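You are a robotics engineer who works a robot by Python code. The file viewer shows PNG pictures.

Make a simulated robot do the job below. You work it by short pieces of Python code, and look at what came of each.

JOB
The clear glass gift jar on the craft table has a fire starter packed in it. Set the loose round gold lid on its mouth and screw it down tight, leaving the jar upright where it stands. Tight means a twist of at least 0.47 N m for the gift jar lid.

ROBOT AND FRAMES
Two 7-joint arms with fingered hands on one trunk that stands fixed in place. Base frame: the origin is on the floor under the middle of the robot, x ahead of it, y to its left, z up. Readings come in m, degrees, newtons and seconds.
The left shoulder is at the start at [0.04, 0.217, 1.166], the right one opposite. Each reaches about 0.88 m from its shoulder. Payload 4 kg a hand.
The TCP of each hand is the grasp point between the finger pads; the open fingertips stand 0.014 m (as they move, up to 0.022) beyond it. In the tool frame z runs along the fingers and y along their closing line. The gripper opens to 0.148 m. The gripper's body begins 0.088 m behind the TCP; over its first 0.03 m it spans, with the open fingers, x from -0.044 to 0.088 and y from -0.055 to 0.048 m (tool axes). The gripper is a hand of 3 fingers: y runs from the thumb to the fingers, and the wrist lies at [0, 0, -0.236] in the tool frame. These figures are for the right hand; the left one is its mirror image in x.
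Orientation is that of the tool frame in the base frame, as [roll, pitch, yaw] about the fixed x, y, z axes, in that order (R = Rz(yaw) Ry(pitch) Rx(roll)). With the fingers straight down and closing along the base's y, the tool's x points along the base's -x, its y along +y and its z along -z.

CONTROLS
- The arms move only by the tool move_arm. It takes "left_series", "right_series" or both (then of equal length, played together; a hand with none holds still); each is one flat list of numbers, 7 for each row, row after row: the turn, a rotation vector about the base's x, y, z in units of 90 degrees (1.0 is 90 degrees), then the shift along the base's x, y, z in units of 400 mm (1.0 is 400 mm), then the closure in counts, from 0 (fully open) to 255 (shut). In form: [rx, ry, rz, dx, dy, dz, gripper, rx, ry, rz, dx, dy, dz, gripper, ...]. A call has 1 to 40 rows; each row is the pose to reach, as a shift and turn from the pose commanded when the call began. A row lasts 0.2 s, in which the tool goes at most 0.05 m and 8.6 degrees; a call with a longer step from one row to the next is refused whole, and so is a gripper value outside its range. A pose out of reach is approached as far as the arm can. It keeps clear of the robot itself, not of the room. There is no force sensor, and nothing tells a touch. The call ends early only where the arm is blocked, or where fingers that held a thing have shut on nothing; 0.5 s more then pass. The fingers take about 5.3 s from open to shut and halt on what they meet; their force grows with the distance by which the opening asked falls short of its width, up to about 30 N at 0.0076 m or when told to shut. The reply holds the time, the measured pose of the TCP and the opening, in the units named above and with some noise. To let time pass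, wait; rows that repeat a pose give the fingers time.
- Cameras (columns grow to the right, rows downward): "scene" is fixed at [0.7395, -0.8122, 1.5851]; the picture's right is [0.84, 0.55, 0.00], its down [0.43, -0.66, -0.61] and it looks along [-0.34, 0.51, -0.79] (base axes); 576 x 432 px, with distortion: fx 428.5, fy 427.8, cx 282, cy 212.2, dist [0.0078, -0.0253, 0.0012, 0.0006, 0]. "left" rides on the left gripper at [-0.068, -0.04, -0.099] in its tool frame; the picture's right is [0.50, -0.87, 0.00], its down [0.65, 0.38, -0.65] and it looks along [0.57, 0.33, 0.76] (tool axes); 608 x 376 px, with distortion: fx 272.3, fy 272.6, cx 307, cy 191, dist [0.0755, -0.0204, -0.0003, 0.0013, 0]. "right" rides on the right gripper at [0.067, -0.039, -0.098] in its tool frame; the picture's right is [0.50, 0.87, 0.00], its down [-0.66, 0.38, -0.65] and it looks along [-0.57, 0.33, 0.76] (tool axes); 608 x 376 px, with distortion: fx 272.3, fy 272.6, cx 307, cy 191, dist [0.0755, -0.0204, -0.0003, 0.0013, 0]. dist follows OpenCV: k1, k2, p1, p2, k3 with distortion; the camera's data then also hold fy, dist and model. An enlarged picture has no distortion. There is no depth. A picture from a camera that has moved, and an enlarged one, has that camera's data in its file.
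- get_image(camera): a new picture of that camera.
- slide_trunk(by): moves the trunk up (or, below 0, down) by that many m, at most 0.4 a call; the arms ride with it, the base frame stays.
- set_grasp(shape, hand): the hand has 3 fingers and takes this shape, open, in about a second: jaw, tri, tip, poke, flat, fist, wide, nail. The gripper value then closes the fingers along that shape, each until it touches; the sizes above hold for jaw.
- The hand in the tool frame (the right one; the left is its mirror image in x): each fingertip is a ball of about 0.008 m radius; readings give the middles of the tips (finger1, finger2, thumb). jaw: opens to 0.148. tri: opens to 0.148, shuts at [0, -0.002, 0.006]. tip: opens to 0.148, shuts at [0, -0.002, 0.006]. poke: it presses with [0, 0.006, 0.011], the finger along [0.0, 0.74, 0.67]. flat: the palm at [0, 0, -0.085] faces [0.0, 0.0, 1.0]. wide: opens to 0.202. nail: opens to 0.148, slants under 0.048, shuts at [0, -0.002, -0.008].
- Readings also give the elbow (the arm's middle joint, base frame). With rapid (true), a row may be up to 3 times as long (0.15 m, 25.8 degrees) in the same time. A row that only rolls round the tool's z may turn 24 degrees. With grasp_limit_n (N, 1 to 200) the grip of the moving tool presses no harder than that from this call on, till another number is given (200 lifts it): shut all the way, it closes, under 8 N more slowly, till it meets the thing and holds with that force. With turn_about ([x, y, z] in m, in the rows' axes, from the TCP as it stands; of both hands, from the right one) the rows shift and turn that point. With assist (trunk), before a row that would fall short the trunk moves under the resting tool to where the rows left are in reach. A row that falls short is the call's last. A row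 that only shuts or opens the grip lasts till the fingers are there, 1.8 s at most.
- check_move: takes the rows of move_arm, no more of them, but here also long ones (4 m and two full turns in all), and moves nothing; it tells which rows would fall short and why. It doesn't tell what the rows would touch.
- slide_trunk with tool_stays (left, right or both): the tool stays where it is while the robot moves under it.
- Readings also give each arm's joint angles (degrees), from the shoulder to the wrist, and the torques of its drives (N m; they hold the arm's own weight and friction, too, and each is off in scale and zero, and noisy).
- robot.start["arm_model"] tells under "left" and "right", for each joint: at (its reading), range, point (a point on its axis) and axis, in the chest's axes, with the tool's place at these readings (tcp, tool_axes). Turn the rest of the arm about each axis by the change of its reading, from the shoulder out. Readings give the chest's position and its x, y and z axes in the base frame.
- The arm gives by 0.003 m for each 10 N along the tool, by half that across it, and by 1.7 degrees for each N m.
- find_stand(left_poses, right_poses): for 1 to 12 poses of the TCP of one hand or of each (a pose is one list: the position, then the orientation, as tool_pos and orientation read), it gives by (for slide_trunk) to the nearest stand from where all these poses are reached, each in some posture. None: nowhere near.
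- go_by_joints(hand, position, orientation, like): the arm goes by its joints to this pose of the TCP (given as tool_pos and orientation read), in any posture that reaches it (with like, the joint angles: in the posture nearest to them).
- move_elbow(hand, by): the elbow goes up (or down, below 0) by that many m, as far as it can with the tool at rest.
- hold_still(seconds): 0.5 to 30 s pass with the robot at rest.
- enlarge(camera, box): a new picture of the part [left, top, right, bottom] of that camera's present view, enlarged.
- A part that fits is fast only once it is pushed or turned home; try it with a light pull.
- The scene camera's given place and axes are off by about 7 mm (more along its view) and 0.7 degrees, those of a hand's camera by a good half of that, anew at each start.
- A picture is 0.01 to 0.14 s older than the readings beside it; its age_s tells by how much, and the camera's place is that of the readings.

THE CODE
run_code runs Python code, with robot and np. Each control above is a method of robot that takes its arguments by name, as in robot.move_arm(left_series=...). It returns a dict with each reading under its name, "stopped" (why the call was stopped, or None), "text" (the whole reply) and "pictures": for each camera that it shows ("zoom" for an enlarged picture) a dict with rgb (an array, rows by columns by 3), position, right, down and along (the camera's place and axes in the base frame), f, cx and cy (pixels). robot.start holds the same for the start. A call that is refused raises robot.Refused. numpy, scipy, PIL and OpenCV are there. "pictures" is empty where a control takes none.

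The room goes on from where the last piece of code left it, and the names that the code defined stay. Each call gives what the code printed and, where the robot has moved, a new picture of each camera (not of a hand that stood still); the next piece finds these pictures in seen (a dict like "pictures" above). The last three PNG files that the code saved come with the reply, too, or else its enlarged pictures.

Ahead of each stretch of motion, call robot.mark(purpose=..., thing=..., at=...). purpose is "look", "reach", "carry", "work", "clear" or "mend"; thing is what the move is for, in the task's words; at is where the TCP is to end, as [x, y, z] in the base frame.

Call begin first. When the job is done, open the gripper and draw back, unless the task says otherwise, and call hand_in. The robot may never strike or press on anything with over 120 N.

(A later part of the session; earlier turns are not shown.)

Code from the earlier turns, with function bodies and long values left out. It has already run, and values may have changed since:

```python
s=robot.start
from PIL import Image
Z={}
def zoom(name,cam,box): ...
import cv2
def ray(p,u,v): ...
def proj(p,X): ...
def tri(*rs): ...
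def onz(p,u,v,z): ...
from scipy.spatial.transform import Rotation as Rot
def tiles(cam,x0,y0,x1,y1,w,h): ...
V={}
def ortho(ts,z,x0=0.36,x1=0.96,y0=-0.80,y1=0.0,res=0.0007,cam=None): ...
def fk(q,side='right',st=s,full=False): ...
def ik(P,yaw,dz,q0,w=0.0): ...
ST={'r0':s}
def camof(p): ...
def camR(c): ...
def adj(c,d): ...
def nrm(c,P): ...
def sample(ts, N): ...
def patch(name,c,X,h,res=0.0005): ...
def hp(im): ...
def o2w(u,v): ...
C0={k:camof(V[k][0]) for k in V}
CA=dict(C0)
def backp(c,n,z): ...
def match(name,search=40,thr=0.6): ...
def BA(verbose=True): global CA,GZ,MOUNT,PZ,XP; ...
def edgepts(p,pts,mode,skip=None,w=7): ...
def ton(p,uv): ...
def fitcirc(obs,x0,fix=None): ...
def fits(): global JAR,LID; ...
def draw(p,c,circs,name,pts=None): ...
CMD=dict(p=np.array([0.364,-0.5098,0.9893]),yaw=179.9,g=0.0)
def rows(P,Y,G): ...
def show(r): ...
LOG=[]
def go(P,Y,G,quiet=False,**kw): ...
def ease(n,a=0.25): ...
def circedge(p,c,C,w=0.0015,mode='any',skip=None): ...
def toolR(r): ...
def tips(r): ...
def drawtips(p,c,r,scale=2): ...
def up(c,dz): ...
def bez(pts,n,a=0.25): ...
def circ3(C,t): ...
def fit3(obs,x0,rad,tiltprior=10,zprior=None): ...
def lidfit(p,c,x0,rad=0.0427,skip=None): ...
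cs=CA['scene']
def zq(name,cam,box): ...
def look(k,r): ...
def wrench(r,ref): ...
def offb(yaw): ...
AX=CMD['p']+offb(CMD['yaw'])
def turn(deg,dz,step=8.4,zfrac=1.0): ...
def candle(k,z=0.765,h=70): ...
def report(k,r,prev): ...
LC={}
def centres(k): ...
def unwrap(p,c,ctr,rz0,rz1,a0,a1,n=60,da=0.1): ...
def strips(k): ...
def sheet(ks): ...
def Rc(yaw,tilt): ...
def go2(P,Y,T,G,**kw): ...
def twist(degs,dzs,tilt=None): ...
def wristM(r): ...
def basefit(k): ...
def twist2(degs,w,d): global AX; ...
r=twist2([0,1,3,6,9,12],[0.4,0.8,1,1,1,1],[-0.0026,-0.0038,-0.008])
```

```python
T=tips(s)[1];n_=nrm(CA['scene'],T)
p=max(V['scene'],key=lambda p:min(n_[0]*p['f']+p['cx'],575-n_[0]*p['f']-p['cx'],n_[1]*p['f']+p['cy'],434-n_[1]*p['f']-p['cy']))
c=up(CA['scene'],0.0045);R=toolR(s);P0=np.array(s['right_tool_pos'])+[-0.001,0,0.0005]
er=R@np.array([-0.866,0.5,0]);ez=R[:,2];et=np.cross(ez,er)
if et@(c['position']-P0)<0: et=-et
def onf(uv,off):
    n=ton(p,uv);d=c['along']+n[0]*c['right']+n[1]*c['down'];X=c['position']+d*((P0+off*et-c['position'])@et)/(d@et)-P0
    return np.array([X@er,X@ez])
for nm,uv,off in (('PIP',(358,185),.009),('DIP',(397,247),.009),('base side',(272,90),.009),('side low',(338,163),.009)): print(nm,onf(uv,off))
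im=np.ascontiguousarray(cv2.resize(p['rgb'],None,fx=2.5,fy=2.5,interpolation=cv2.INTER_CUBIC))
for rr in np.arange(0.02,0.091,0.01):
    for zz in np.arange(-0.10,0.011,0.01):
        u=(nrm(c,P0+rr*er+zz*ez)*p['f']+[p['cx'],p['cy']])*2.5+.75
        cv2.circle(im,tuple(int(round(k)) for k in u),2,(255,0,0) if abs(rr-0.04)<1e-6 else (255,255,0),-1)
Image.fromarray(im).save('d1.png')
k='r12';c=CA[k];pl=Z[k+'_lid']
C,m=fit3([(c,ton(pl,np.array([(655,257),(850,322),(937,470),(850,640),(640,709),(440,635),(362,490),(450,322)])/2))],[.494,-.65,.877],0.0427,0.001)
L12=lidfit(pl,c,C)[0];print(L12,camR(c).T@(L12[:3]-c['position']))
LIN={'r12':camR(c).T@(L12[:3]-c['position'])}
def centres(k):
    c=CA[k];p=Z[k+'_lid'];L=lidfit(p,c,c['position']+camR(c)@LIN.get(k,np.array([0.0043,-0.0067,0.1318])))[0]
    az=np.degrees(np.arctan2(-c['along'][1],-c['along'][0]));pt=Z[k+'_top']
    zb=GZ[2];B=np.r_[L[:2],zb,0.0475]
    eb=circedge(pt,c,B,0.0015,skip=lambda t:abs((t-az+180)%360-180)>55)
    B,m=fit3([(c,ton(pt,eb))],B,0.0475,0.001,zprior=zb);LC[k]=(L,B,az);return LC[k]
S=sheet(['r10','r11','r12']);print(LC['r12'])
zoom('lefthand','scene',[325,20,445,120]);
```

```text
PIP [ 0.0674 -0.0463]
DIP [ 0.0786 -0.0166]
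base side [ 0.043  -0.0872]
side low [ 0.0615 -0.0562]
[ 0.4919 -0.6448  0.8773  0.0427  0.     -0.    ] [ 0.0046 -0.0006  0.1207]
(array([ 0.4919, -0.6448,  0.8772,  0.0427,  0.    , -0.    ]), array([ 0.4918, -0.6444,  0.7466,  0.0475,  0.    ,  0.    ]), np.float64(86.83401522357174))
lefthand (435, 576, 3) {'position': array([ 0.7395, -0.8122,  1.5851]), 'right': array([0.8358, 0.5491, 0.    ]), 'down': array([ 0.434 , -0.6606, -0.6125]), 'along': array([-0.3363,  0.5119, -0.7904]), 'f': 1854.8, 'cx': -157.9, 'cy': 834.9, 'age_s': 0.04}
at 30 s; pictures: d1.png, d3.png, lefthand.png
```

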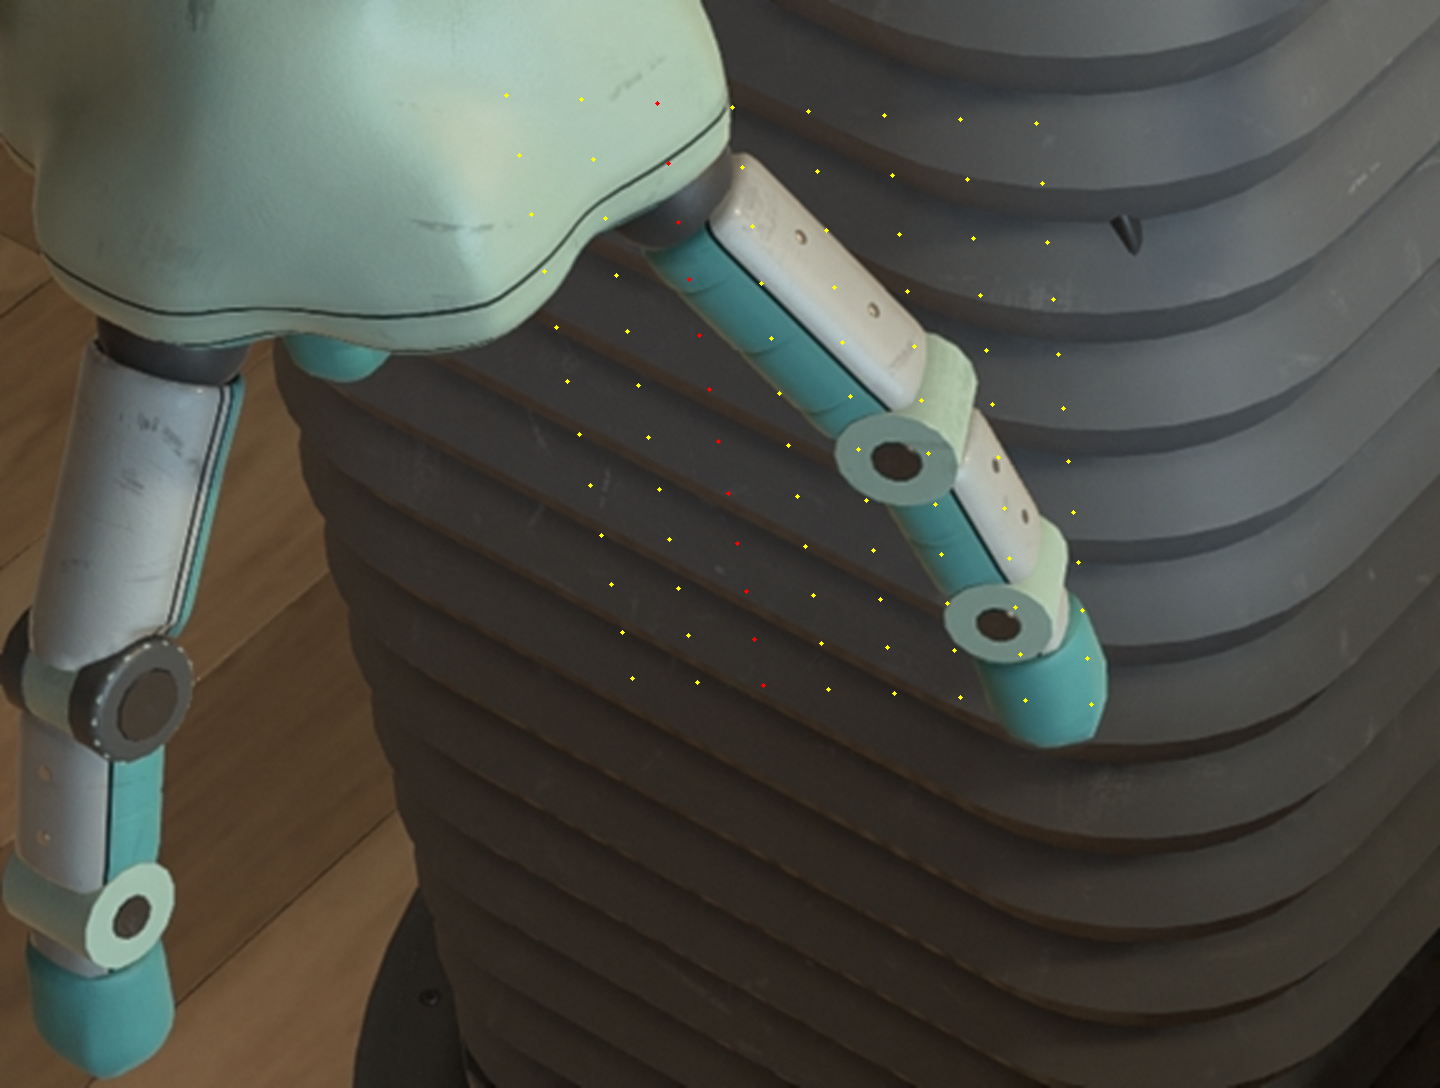

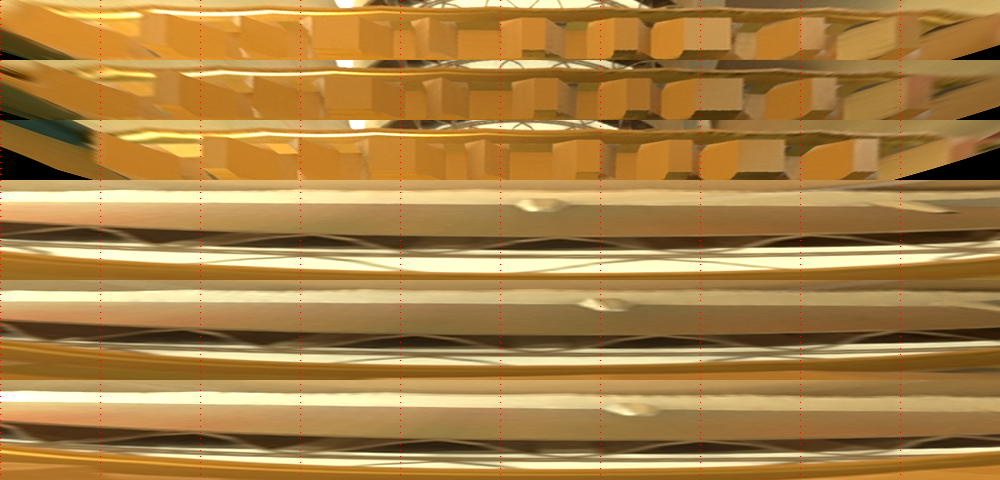

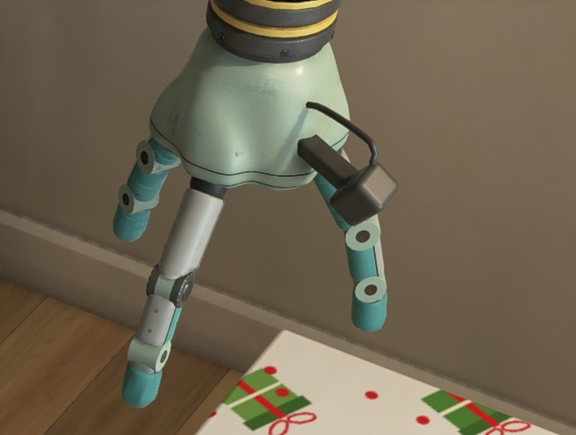

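```python
OFF=np.array([0.0056,0.0012,0.0]);AX=np.array([0.4935,-0.6460,0.865])
robot.mark(purpose='mend',thing='gift jar and gold lid',at=[0.4935,-0.646,0.867])
p0=CMD['p'].copy();y0=CMD['yaw'];t0=CMD['tilt'].copy()
P=[];Y=[];T=[];G=[]
for w,dy in ((0.3,0.5),(0.65,1.0),(0.9,1.5),(1,4),(1,11),(1,19),(1,27),(1,33),(1,35.5)):
    y=y0+dy;P.append(p0*(1-w)+w*(AX-offb(y)));Y.append(y);T.append(t0*(1-w));G.append(255)
r=go2(P,Y,T,G)
robot.mark(purpose='mend',thing='gold lid',at=[0.4935,-0.646,0.812])
p0=CMD['p'].copy()
r=go2([p0,p0*0.67+AX*0.33,p0*0.33+AX*0.67,AX,AX],[CMD['yaw']]*5,[np.zeros(2)]*5,[60,45,30,15,0])
def look2(k,r,lidtop=0.8775):
    ST[k]=r;p=zq(k+'_lid','right',[60,0,560,340]);zq(k+'_top','right',[194,0,430,146]);zq(k+'_s','scene',[150,300,270,400]);zq(k+'_s6','scene',[170,325,266,397])
    C0[k]=camof(p);CA[k]=c=adj(C0[k],MOUNT)
    return p,c
p,c=look2('r13',r);Image.fromarray(p['rgb']).save('d1.png');Image.fromarray(np.hstack([Z['r7_s']['rgb'],Z['r13_s']['rgb']])).save('d2.png')
L=np.array([0.492,-0.645,0.8775])
for i in range(3): L=lidfit(p,c,L)[0]
LIN['r13']=camR(c).T@(L[:3]-c['position']);print(L,LIN['r13'])
S=sheet(['r10','r11','r12','r13']);print(LC['r13'],basefit('r13'))
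print(robot.check_move(right_series=[v for d in np.linspace(0.005,0.055,11) for v in (0,0,0,0,0,-d/0.4,0)])['text'])
```

```text
cmd {'p': array([ 0.4923, -0.6516,  0.865 ]), 'yaw': 90.5, 'g': 255.0, 'tilt': array([0., 0.])}
t 32.7 stopped None
  right_tool_pos [0.4923, -0.6515, 0.8702]
  right_orientation [179.6, -0.2, 90.5]
  right_grip_width 0.0748
  right_fingertips [[0.0455, 0.0217, 0.0046], [-0.0355, 0.0234, 0.0042], [0.0003, -0.0429, 0.0049]]
  right_joint angles [-57.7, 130.2, 10.4, 40.6, -61.1, 90.7, 121.4]
  right_joint torques [8.97, 9.01, 1.05, -3.23, -0.63, 0.18, -0.14]
  chest position [0.0043, -0.0018, 1.0469]
["right joints allow a turn about the tool's z of: [50.0, -290.0]"]
cmd {'p': array([ 0.4935, -0.646 ,  0.865 ]), 'yaw': 90.5, 'g': 0.0, 'tilt': array([0., 0.])}
t 36.1 stopped None
  right_tool_pos [0.4924, -0.6442, 0.8691]
  right_orientation [-179.9, 0.1, 90.6]
  right_grip_width 0.1479
  right_fingertips [[0.0716, 0.0409, 0.0055], [-0.0709, 0.0408, 0.0056], [0.0003, -0.082, 0.0055]]
  right_joint angles [-56.2, 130.4, 9.7, 43.6, -61.6, 89.2, 123.7]
  right_joint torques [10.43, 10.99, 2.12, -4.75, -0.18, -0.15, -0.03]
  chest position [0.0042, -0.002, 1.0469]
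["right joints allow a turn about the tool's z of: [50.0, -290.0]"]
[ 0.4932 -0.6465  0.8775  0.0427 -0.     -0.    ] [0.002  0.005  0.1254]
(array([ 0.4932, -0.6466,  0.8775,  0.0427, -0.    ,  0.    ]), array([ 0.4937, -0.6473,  0.7466,  0.0475,  0.    ,  0.    ]), np.float64(120.45845812742395)) (array([ 0.4952, -0.6456]), np.float64(0.4228880678178275))
every row is in reach
right fingertips at the last pose, as now bent (base frame): [[0.533, -0.573, 0.807], [0.534, -0.715, 0.807], [0.41, -0.646, 0.807]]
at 36 s; pictures: scene, right, left, d1.png, d2.png, d3.png
```

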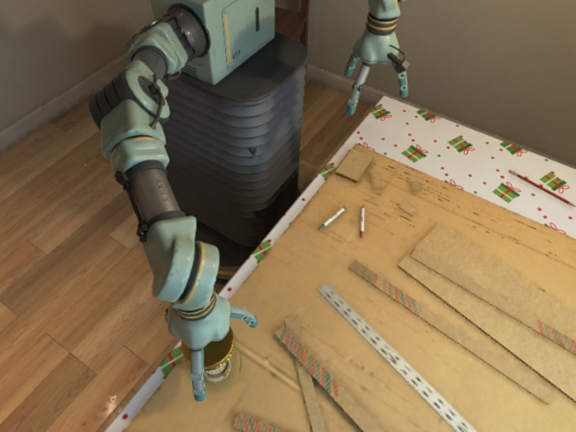

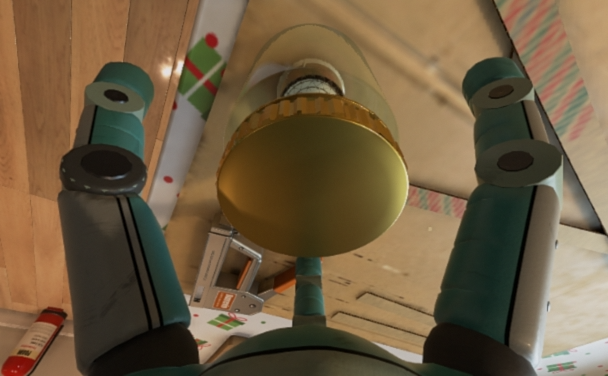

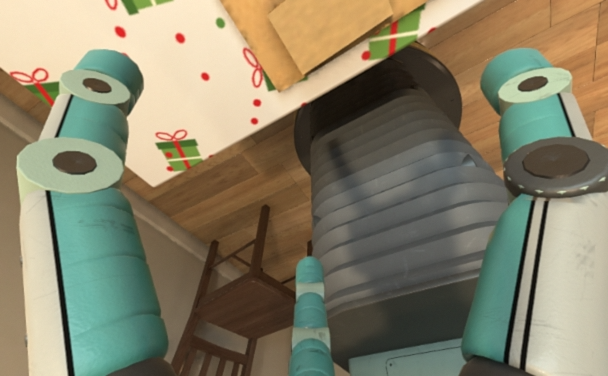

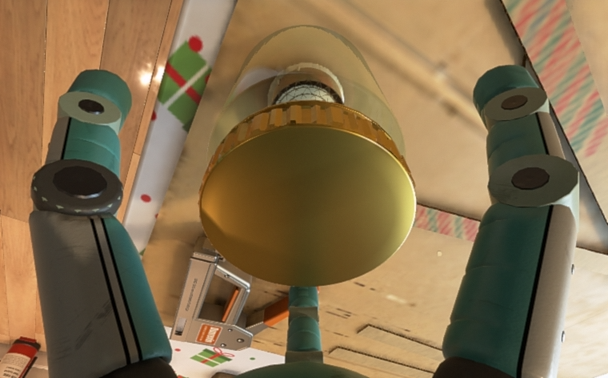

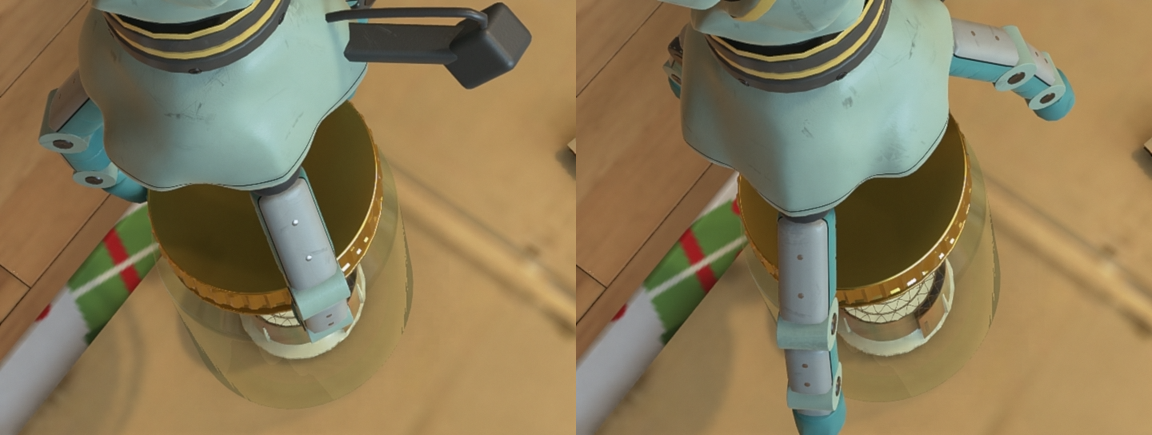

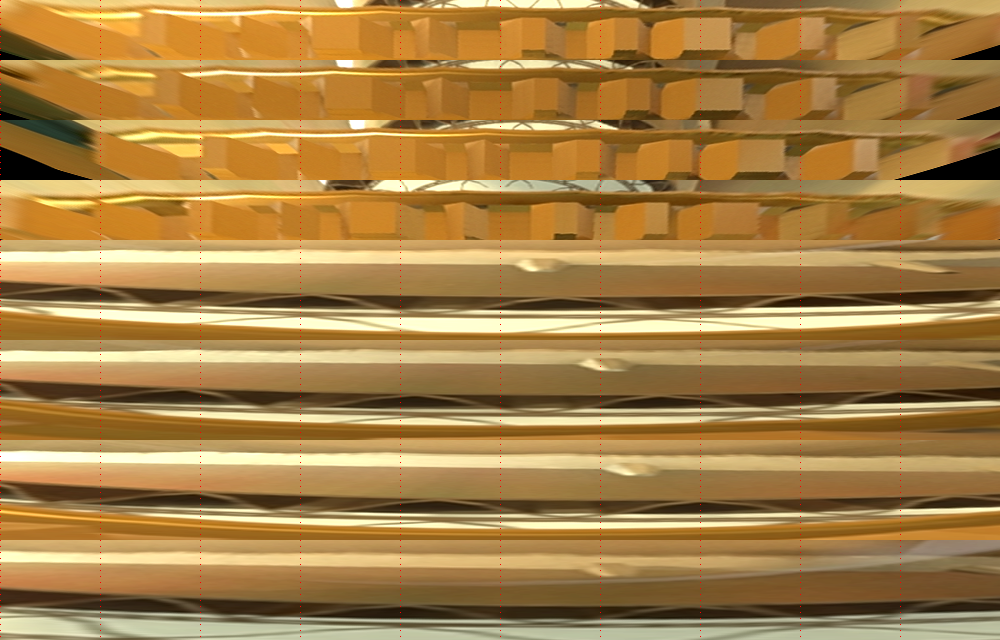

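```python
robot.mark(purpose='reach',thing='gold lid',at=[0.494,-0.646,0.810])
r=robot.slide_trunk(by=-0.048);show(r);CMD['p']=CMD['p']+[0,0,-0.048];ST['free']=r
OFF=np.zeros(3);AX=CMD['p'].copy()
p,c=look2('r14',r);Image.fromarray(p['rgb']).save('d1.png');Image.fromarray(Z['r14_s']['rgb']).save('d2.png')
print(robot.check_move(right_series=[v for d in np.linspace(0.005,0.055,11) for v in (0,0,0,0,0,-d/0.4,0)])['text'])
```

```text
t 37.5 stopped None
  right_tool_pos [0.492, -0.6439, 0.8212]
  right_orientation [-179.9, 0.1, 90.6]
  right_grip_width 0.1479
  right_fingertips [[0.0716, 0.0409, 0.0055], [-0.0709, 0.0408, 0.0056], [0.0003, -0.082, 0.0055]]
  right_joint angles [-56.6, 130.1, 11.3, 43.1, -63.3, 90.1, 123.7]
  right_joint torques [9.5, 11.21, 2.2, -5.15, 0.17, 0.22, -0.01]
  chest position [0.0055, -0.0025, 0.9983]
every row is in reach
right fingertips at the last pose, as now bent (base frame): [[0.533, -0.573, 0.76], [0.534, -0.715, 0.76], [0.41, -0.645, 0.76]]
at 38 s; pictures: scene, right, left, d1.png, d2.png
```

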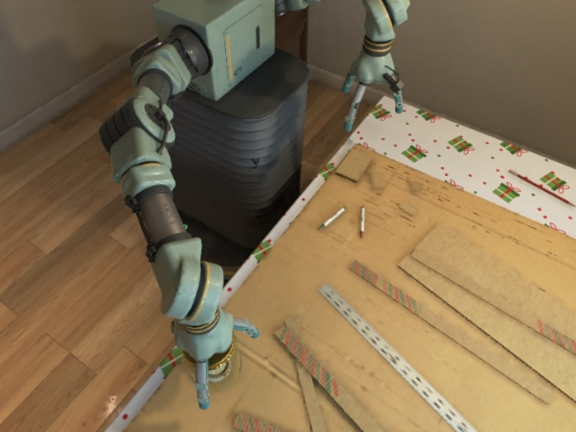

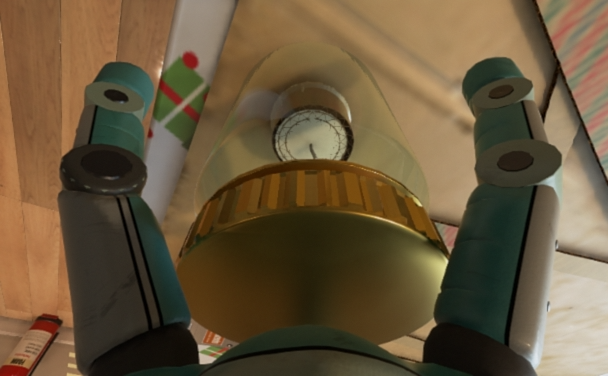

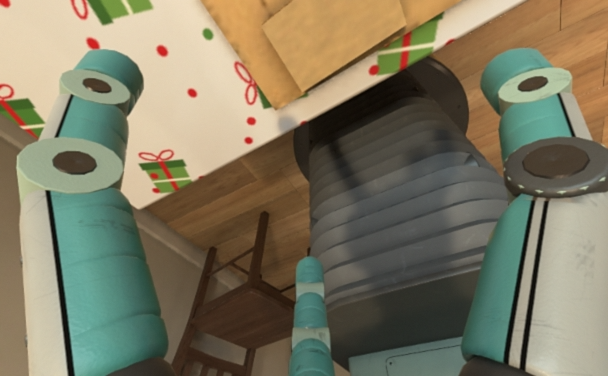

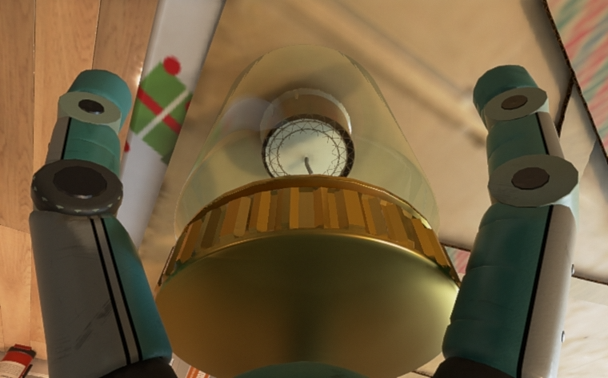

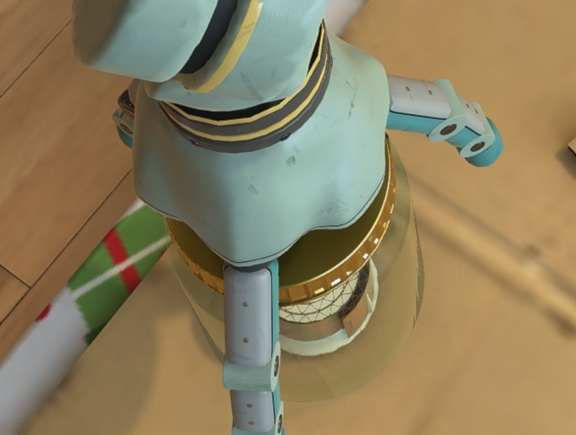

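```python
robot.mark(purpose='work',thing='gold lid',at=[0.494,-0.646,0.809])
A0=CMD['p']+[0.0012,-0.0008,-0.011]
def pose_at(d):  # d: depth of press; allow for the arm's bending
    return A0+np.array([-0.16*d,-0.275*d,-d]),np.array([0.2,1.4])*d/0.033
P=[CMD['p']*0.5+A0*0.5,A0];T=[np.zeros(2)]*2
for d in (0.006,0.012,0.017): a,b=pose_at(d);P.append(a);T.append(b)
r=go2(P,[CMD['yaw']]*5,T,[0]*5)
print(wrench(r,ST['free']),wristM(r))
def look3(k,r):
    p,c=look2(k,r);zq(k+'_top','right',[150,30,476,232])
    Image.fromarray(np.hstack([p['rgb'],Z[k+'_top']['rgb']])).save('d1.png');Image.fromarray(np.hstack([Z['r14_s6']['rgb'],Z[k+'_s6']['rgb']])).save('d2.png')
look3('r15',r);print(basefit('r15'))
```

```text
cmd {'p': array([ 0.492 , -0.6515,  0.789 ]), 'yaw': 90.5, 'g': 0.0, 'tilt': array([0.103 , 0.7212])}
t 39.2 stopped None
  right_tool_pos [0.4957, -0.6458, 0.815]
  right_orientation [179.2, 0.9, 90.6]
  right_grip_width 0.1474
  right_fingertips [[0.0736, 0.0422, 0.0053], [-0.0709, 0.0408, 0.0056], [0.0007, -0.0824, 0.005]]
  right_joint angles [-59.6, 130.1, 12.5, 40.7, -61.8, 88.7, 123.0]
  right_joint torques [-2.16, -0.6, -2.12, 5.53, -0.32, -0.19, -0.03]
  chest position [0.0005, 0.003, 0.9977]
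["right joints allow a turn about the tool's z of: [50.0, -290.0]"]
[ -6.4406   1.4554 -36.91    -0.9372  -1.5813   0.0572] (array([-0.2567,  0.2188, -0.0088]), array([-0.9269, -1.0876]))
(array([ 0.4953, -0.6457]), np.float64(0.40936193302996626))
at 39 s; pictures: scene, right, left, d1.png, d2.png
```

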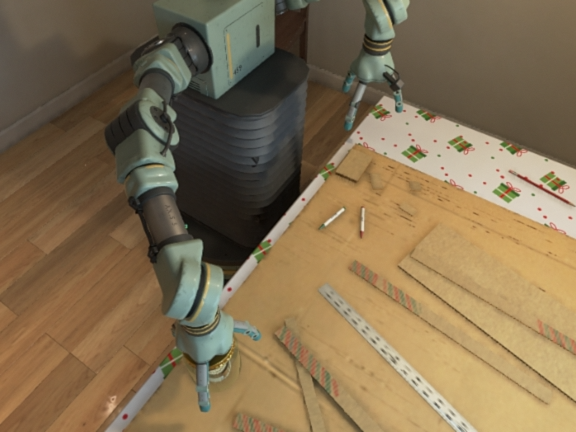

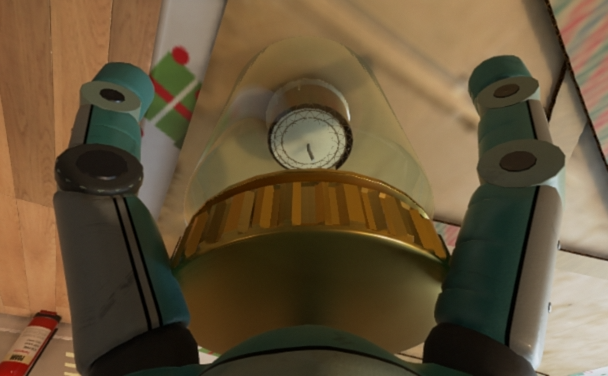

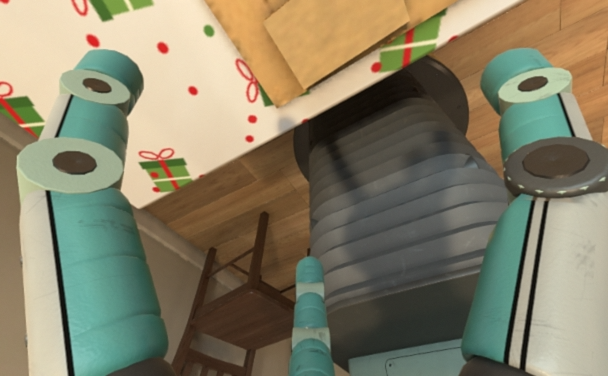

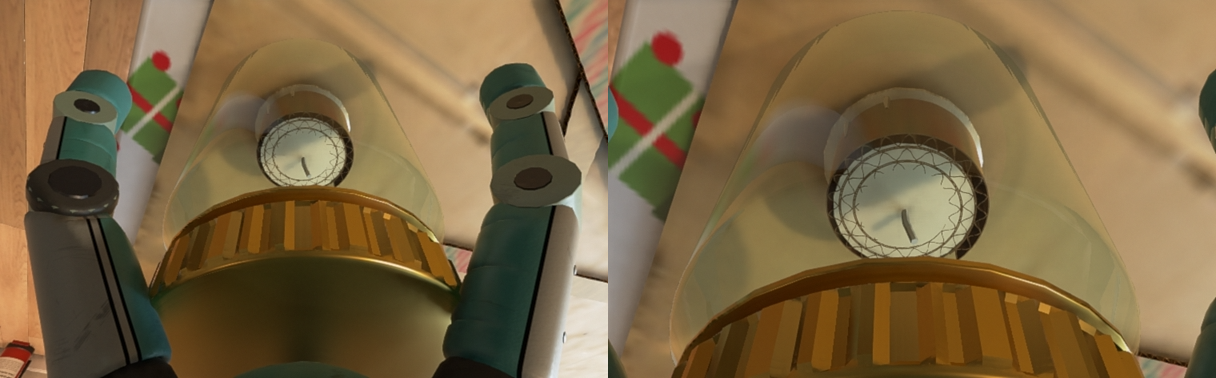

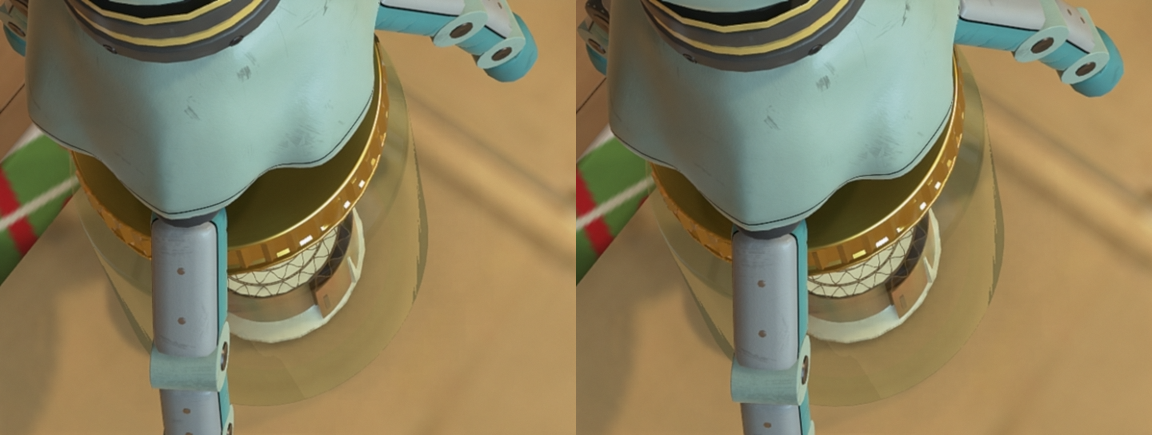

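```python
robot.mark(purpose='work',thing='gold lid',at=[0.494,-0.646,0.813])
def press_twist(ds,degs,g=0):
    P=[];T=[]
    for d in ds: a,b=pose_at(d);P.append(a);T.append(b)
    r=go2(P,CMD['yaw']-np.array(degs,float),T,[g]*len(ds));print(wrench(r,ST['free']),wristM(r));return r
r=press_twist([0.022,0.026,0.028,0.028,0.028,0.028],[0,0,3,7,11,14])
look3('r16',r);print(basefit('r16'))
```

```text
cmd {'p': array([ 0.4902, -0.6545,  0.778 ]), 'yaw': 76.5, 'g': 0.0, 'tilt': array([0.1697, 1.1879])}
t 41.1 stopped None
  right_tool_pos [0.4957, -0.6479, 0.8149]
  right_orientation [179.2, 1.3, 78.2]
  right_grip_width 0.1468
  right_fingertips [[0.0716, 0.0413, 0.0066], [-0.0717, 0.0422, 0.0045], [-0.0004, -0.0815, 0.0063]]
  right_joint angles [-61.5, 131.2, 11.2, 38.2, -59.6, 89.3, 133.8]
  right_joint torques [-9.82, -9.31, -4.94, 10.4, -0.15, 0.63, 0.5]
  chest position [-0.0003, 0.0058, 0.9983]
["right joints allow a turn about the tool's z of: [40.0, -310.0]"]
[-13.4548  -1.1605 -55.7283  -0.1143  -2.5894  -0.4125] (array([ 0.1524,  0.7875, -0.5493]), array([-3.3368,  0.6458]))
(array([ 0.4962, -0.6461]), np.float64(0.2858005304798329))
at 41 s; pictures: scene, right, d1.png, d2.png
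```

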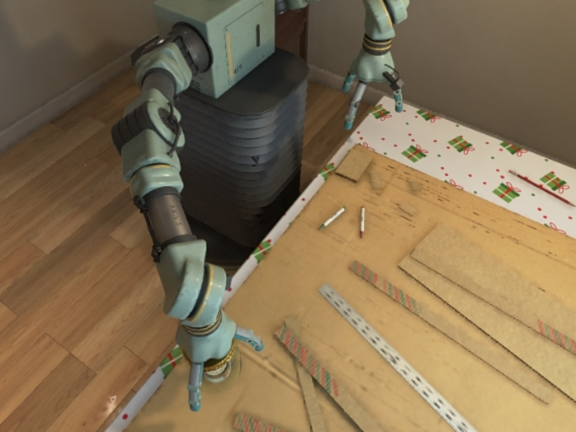

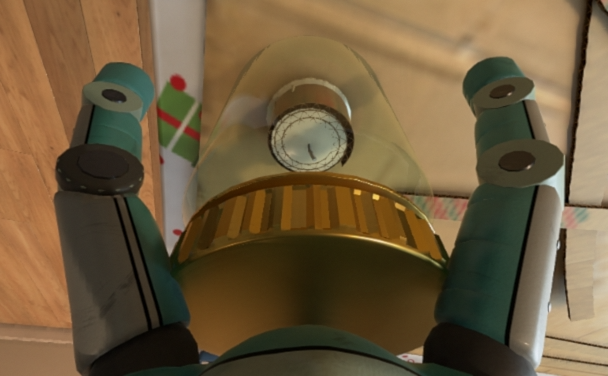

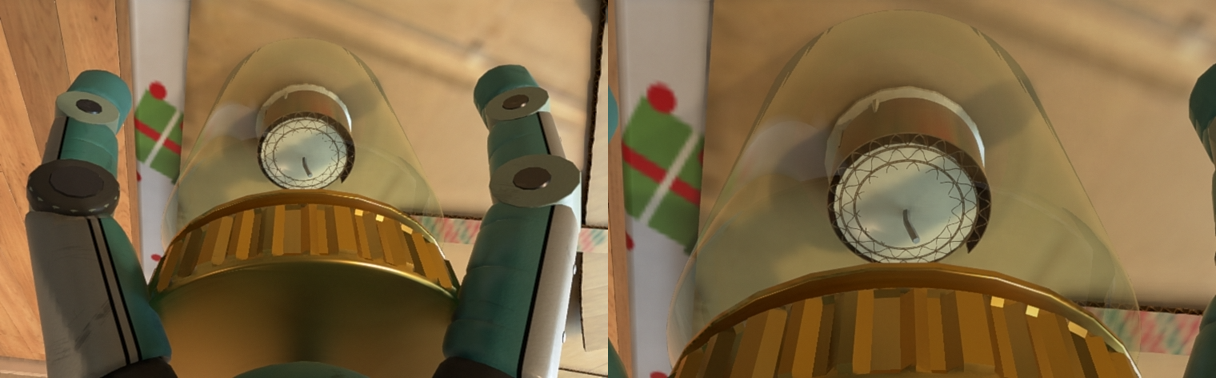

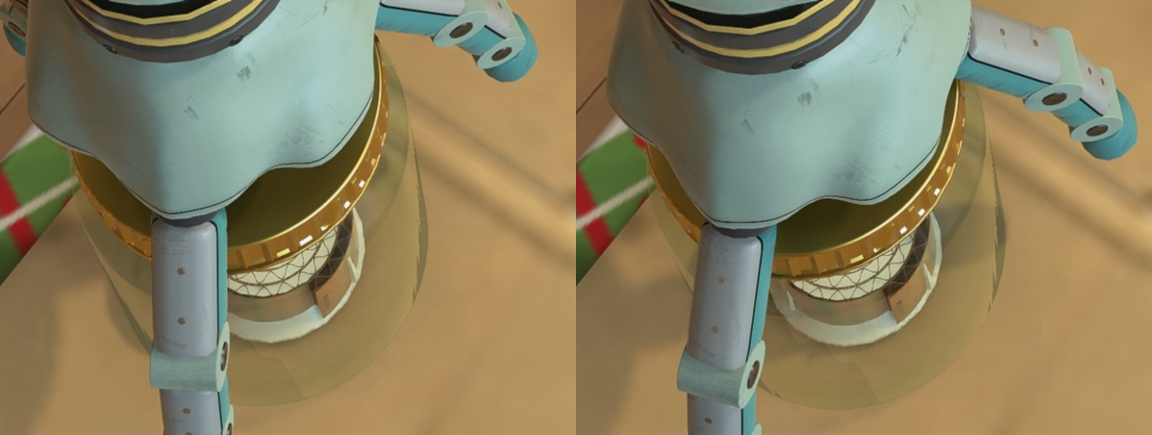

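```python
def centres2(k):
    c=CA[k];p=Z[k+'_lid'];az=np.degrees(np.arctan2(-c['along'][1],-c['along'][0]))
    L=np.array([0.4937,-0.6470,0.8773,0.0427])
    L[:2]=c['position'][:2]-0.0848*np.array([np.cos(np.radians(az+1)),np.sin(np.radians(az+1))])
    for w in (0.003,0.002,0.001):
        e=circedge(p,c,L,w,skip=lambda t:abs((t-az+180)%360-180)>45);L,m=fit3([(c,ton(p,e))],L,0.0427,0.001,zprior=0.8773)
    pt=Z[k+'_top'];B=np.r_[L[:2],GZ[2],0.0475]
    for w in (0.003,0.0015):
        eb=circedge(pt,c,B,w,skip=lambda t:abs((t-az+180)%360-180)>50);B,m2=fit3([(c,ton(pt,eb))],B,0.0475,0.001,zprior=GZ[2])
    print(k,L[:2],m,B[:2],m2,az);return L,B,az
def strips2(k):
    L,B,az=centres2(k);c=CA[k]
    return unwrap(Z[k+'_lid'],c,L,(0.0435,L[2]-0.022),(0.0435,L[2]),az-50,az+50)[:,:1000],unwrap(Z[k+'_top'],c,B,(0.030,0.752),(0.008,0.752),az-50,az+50,n=100)[:,:1000]
def sheet2(ks):
    S=[strips(k) if int(k[1:])<14 else strips2(k) for k in ks];im=np.vstack([x[0] for x in S]+[x[1] for x in S]).copy()
    im=np.clip(im*1.7,0,255).astype(np.uint8)
    for x in range(0,1000,100): im[::6,x]=(255,0,0)
    Image.fromarray(im).save('d3.png')
sheet2(['r13','r14','r15','r16'])
```

```text
r14 [ 0.494 -0.647] 0.1959849997236092 [ 0.4933 -0.6476] 0.503705164387705 120.42077748322616
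r15 [ 0.4916 -0.65  ] 0.4887245968602516 [ 0.4942 -0.649 ] 0.2883037636750192 121.11450414033632
r16 [ 0.497  -0.6497] 0.16469186830365967 [ 0.4964 -0.649 ] 0.18012349269842798 108.27102207050092
at 41 s; pictures: d3.png
```

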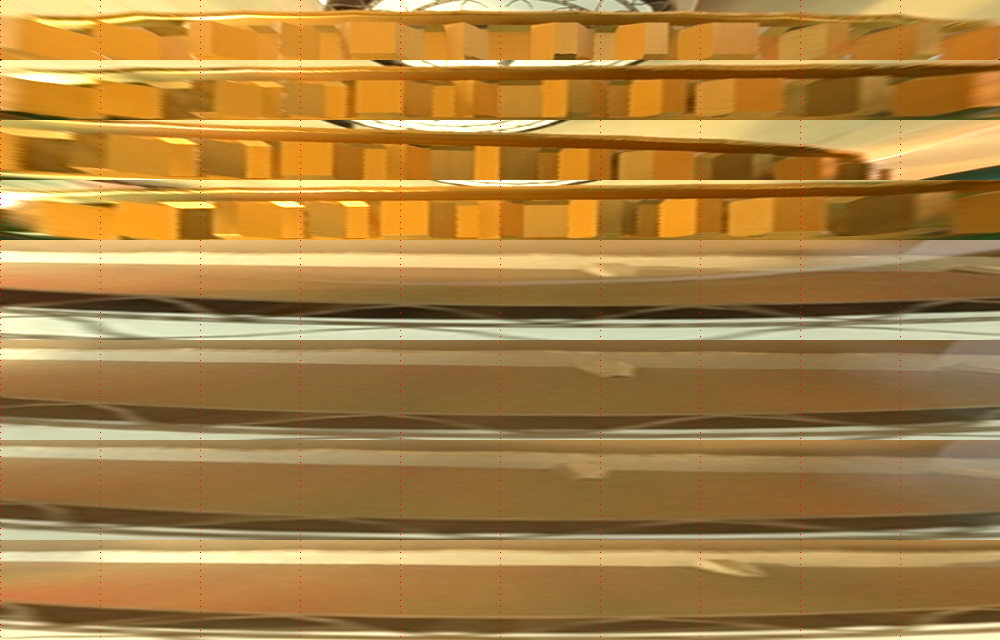

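```python
r=press_twist([0.029,0.0295,0.0295],[3,6,9])
look3('r17',r);print(basefit('r17'));sheet2(['r14','r16','r17'])
```

```text
cmd {'p': array([ 0.49  , -0.6549,  0.7765]), 'yaw': 67.5, 'g': 0.0, 'tilt': array([0.1788, 1.2515])}
t 42.3 stopped stopped in row 3 (right hand): the arm was blocked; the commanded pose is now the measured one
  right_tool_pos [0.4989, -0.6506, 0.8165]
  right_orientation [178.6, 1.4, 72.8]
  right_grip_width 0.148
  right_fingertips [[0.0687, 0.0411, 0.0074], [-0.07, 0.0376, 0.0078], [-0.0007, -0.0807, 0.0067]]
  right_joint angles [-59.3, 131.5, 9.4, 40.0, -59.1, 88.1, 140.2]
  right_joint torques [5.73, 6.04, 0.36, -2.01, -0.42, -0.9, 0.01]
  chest position [0.0028, -0.0022, 0.9968]
["right joints allow a turn about the tool's z of: [40.0, -310.0]", 'stopped in row 3 (right hand): the arm was blocked; the commanded pose is now the measured one']
[ -0.4403  -3.2918 -14.5925  -0.401   -0.7838   0.0106] (array([-0.8081, -0.4734, -0.0396]), array([ 2.0058, -3.4243]))
(array([ 0.4985, -0.6499]), np.float64(0.2523041804806426))
r14 [ 0.494 -0.647] 0.1959849997236092 [ 0.4933 -0.6476] 0.503705164387705 120.42077748322616
r16 [ 0.497  -0.6497] 0.16469186830365967 [ 0.4964 -0.649 ] 0.18012349269842798 108.27102207050092
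r17 [ 0.4975 -0.6528] 0.06540908445176394 [ 0.4971 -0.6523] 0.17299477914854006 103.24927954953742
at 42 s; pictures: scene, right, left, d1.png, d2.png, d3.png
```

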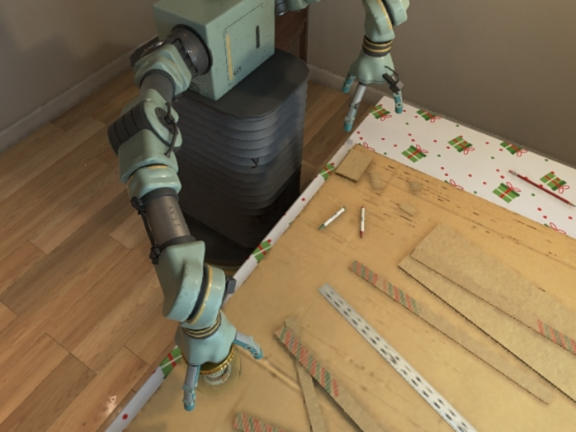

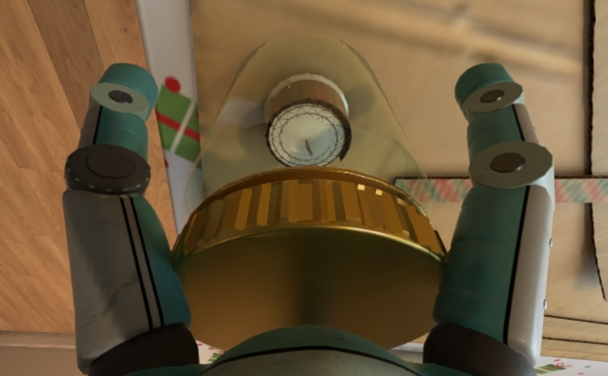

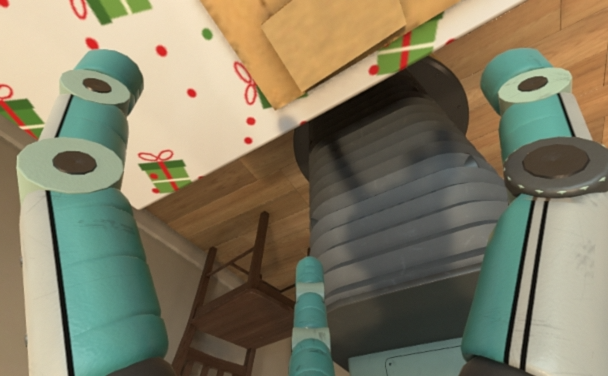

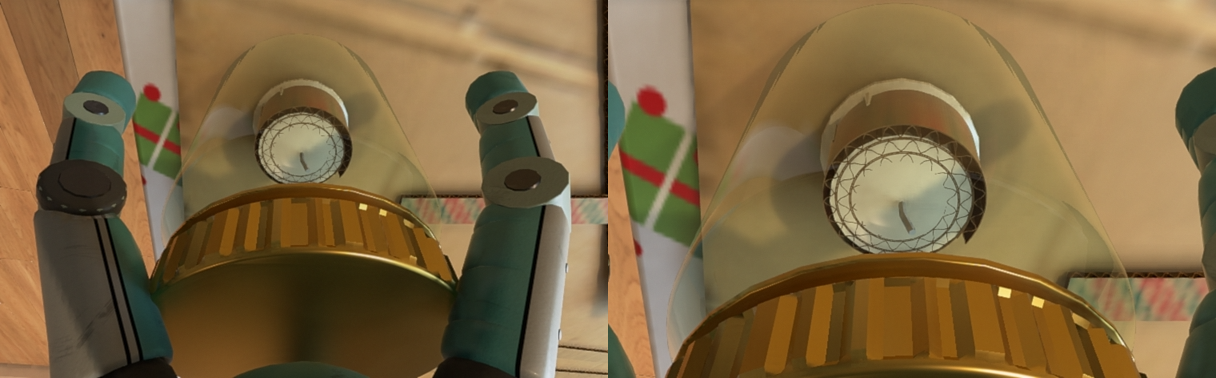

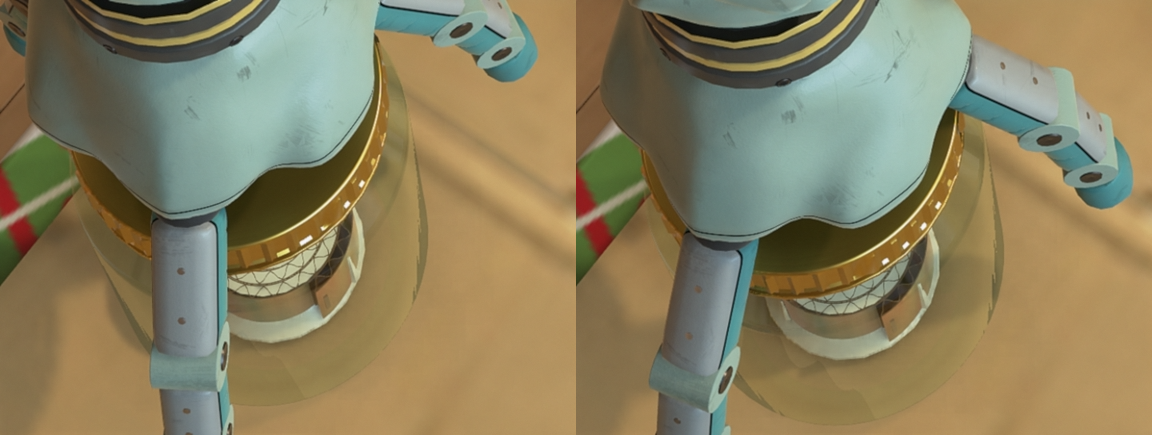

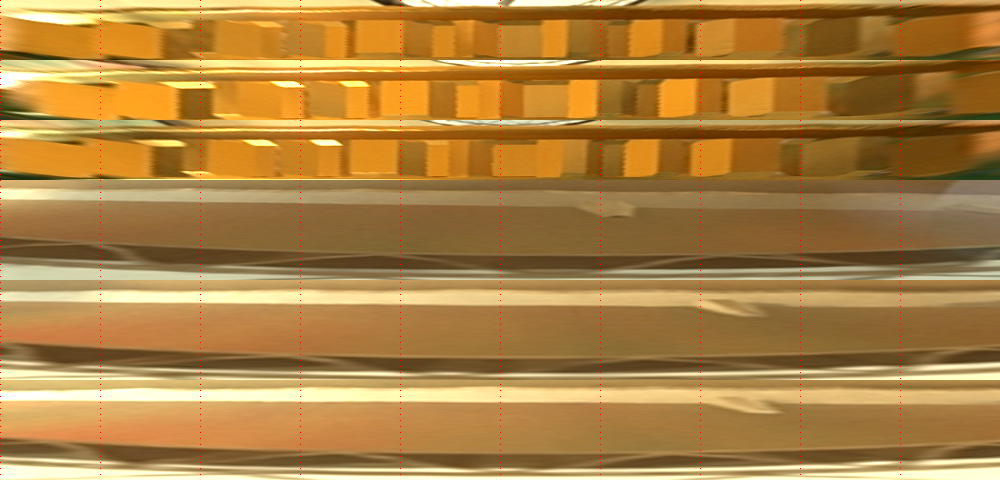

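```python
LIN['r7']=np.array([0.0043,-0.0062,0.1336]);LIN['r6']=np.array([0.0039,-0.0073,0.1338])
ks=['r6','r7','r8','r9','r13','r17']
S=[strips(k) if int(k[1:])<14 else strips2(k) for k in ks]
print({k:round(float(LC[k][2]),1) for k in ks[:-1]})
rows_=[x[0] for x in S]
for key,ctr in (('s_jar',basefit('r6')[0]),('r9_s',basefit('r9')[0]),('r13_s6',basefit('r13')[0]),('r16_s6',basefit('r16')[0]),('r17_s6',basefit('r17')[0])):
    rows_.append(unwrap(Z[key],cs,ctr,(0.030,0.752),(0.008,0.752),-130,70,n=70,da=0.2)[:,:1000])
im=np.clip(np.vstack(rows_)*1.4,0,255).astype(np.uint8)
for x in range(0,1000,100): im[::6,x]=(255,0,0)
Image.fromarray(im).save('d3.png')
Image.fromarray(zq('seat','right',[200,140,420,276])['rgb']).save('d2.png')
```

```text
r17 [ 0.4975 -0.6528] 0.06540908445176394 [ 0.4971 -0.6523] 0.17299477914854006 103.24927954953742
{'r6': 32.1, 'r7': 32.5, 'r8': -84.8, 'r9': 134.0, 'r13': 120.5}
at 42 s; pictures: d3.png, d2.png
```

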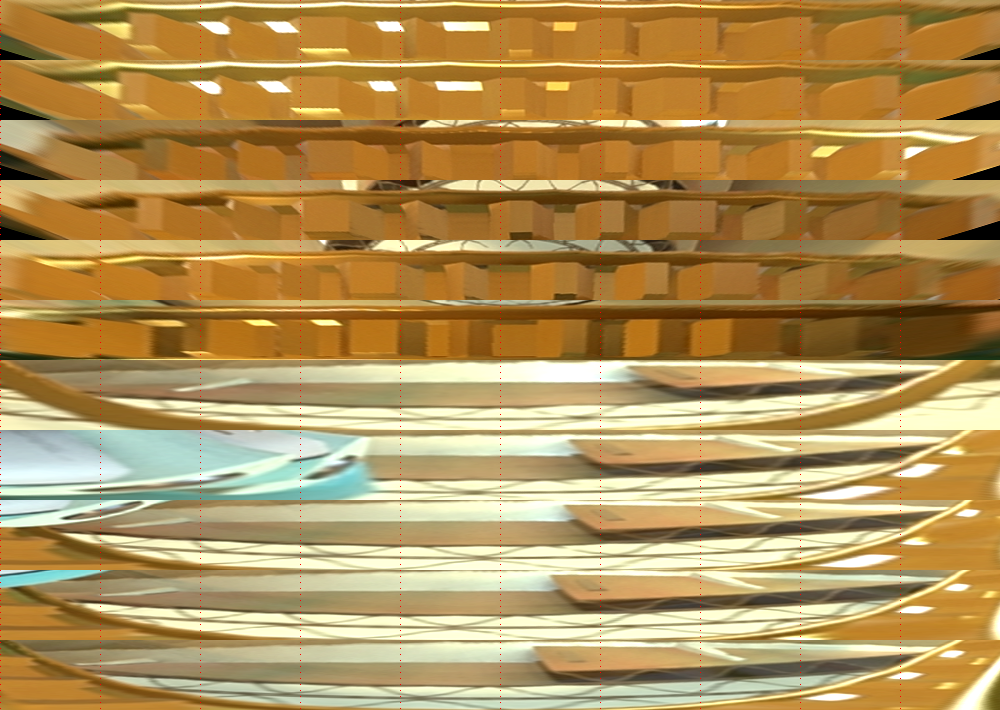

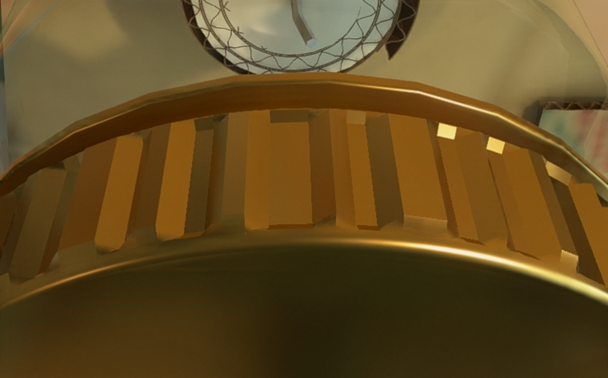

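```python
CMD.update(p=np.array([0.4994,-0.655,0.8039]),yaw=72.7,tilt=np.array([-1.25,-0.55]))
robot.mark(purpose='work',thing='gold lid',at=[0.498,-0.651,0.815])
p0=CMD['p'].copy();t0=CMD['tilt'].copy();p1=np.array([0.4935,-0.658,0.7809]);t1=np.array([0.17,1.19])
W=[0.3,0.6,0.85,1,1,1,1,1];D=np.array([0,0,0.5,2,5,8,10.5,12.5])
r=go2([p0+(p1-p0)*w for w in W],CMD['yaw']-D,[t0+(t1-t0)*w for w in W],[0]*8);print(wrench(r,ST['free']),wristM(r))
look3('r18',r);print(basefit('r18'));sheet2(['r14','r16','r17','r18'])
```

```text
cmd {'p': array([ 0.4935, -0.658 ,  0.7809]), 'yaw': 60.2, 'g': 0.0, 'tilt': array([0.17, 1.19])}
t 44.7 stopped None
  right_tool_pos [0.4988, -0.6533, 0.8139]
  right_orientation [179.6, 1.0, 61.5]
  right_grip_width 0.1473
  right_fingertips [[0.0715, 0.0411, 0.0054], [-0.0731, 0.0422, 0.0049], [0.0009, -0.0824, 0.0058]]
  right_joint angles [-64.2, 134.2, 2.9, 32.5, -49.5, 91.9, 144.4]
  right_joint torques [-5.92, -6.19, -2.37, 10.49, 0.31, 1.7, 0.39]
  chest position [0.0007, 0.0031, 0.9977]
["right joints allow a turn about the tool's z of: [30.0, -320.0]"]
[-16.491    1.4579 -45.0319   0.5834  -2.4369  -0.3323] (array([ 1.3533,  1.435 , -0.446 ]), array([-6.0803,  5.7341]))
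(array([ 0.4964, -0.6498]), np.float64(0.7496902880048986))
r14 [ 0.494 -0.647] 0.1959849997236092 [ 0.4933 -0.6476] 0.503705164387705 120.42077748322616
r16 [ 0.497  -0.6497] 0.16469186830365967 [ 0.4964 -0.649 ] 0.18012349269842798 108.27102207050092
r17 [ 0.4975 -0.6528] 0.06540908445176394 [ 0.4971 -0.6523] 0.17299477914854006 103.24927954953742
r18 [ 0.4977 -0.6552] 0.07208147596350287 [ 0.4987 -0.6546] 0.27860502175323587 91.45737264697034
at 45 s; pictures: scene, right, left, d1.png, d2.png, d3.png
```

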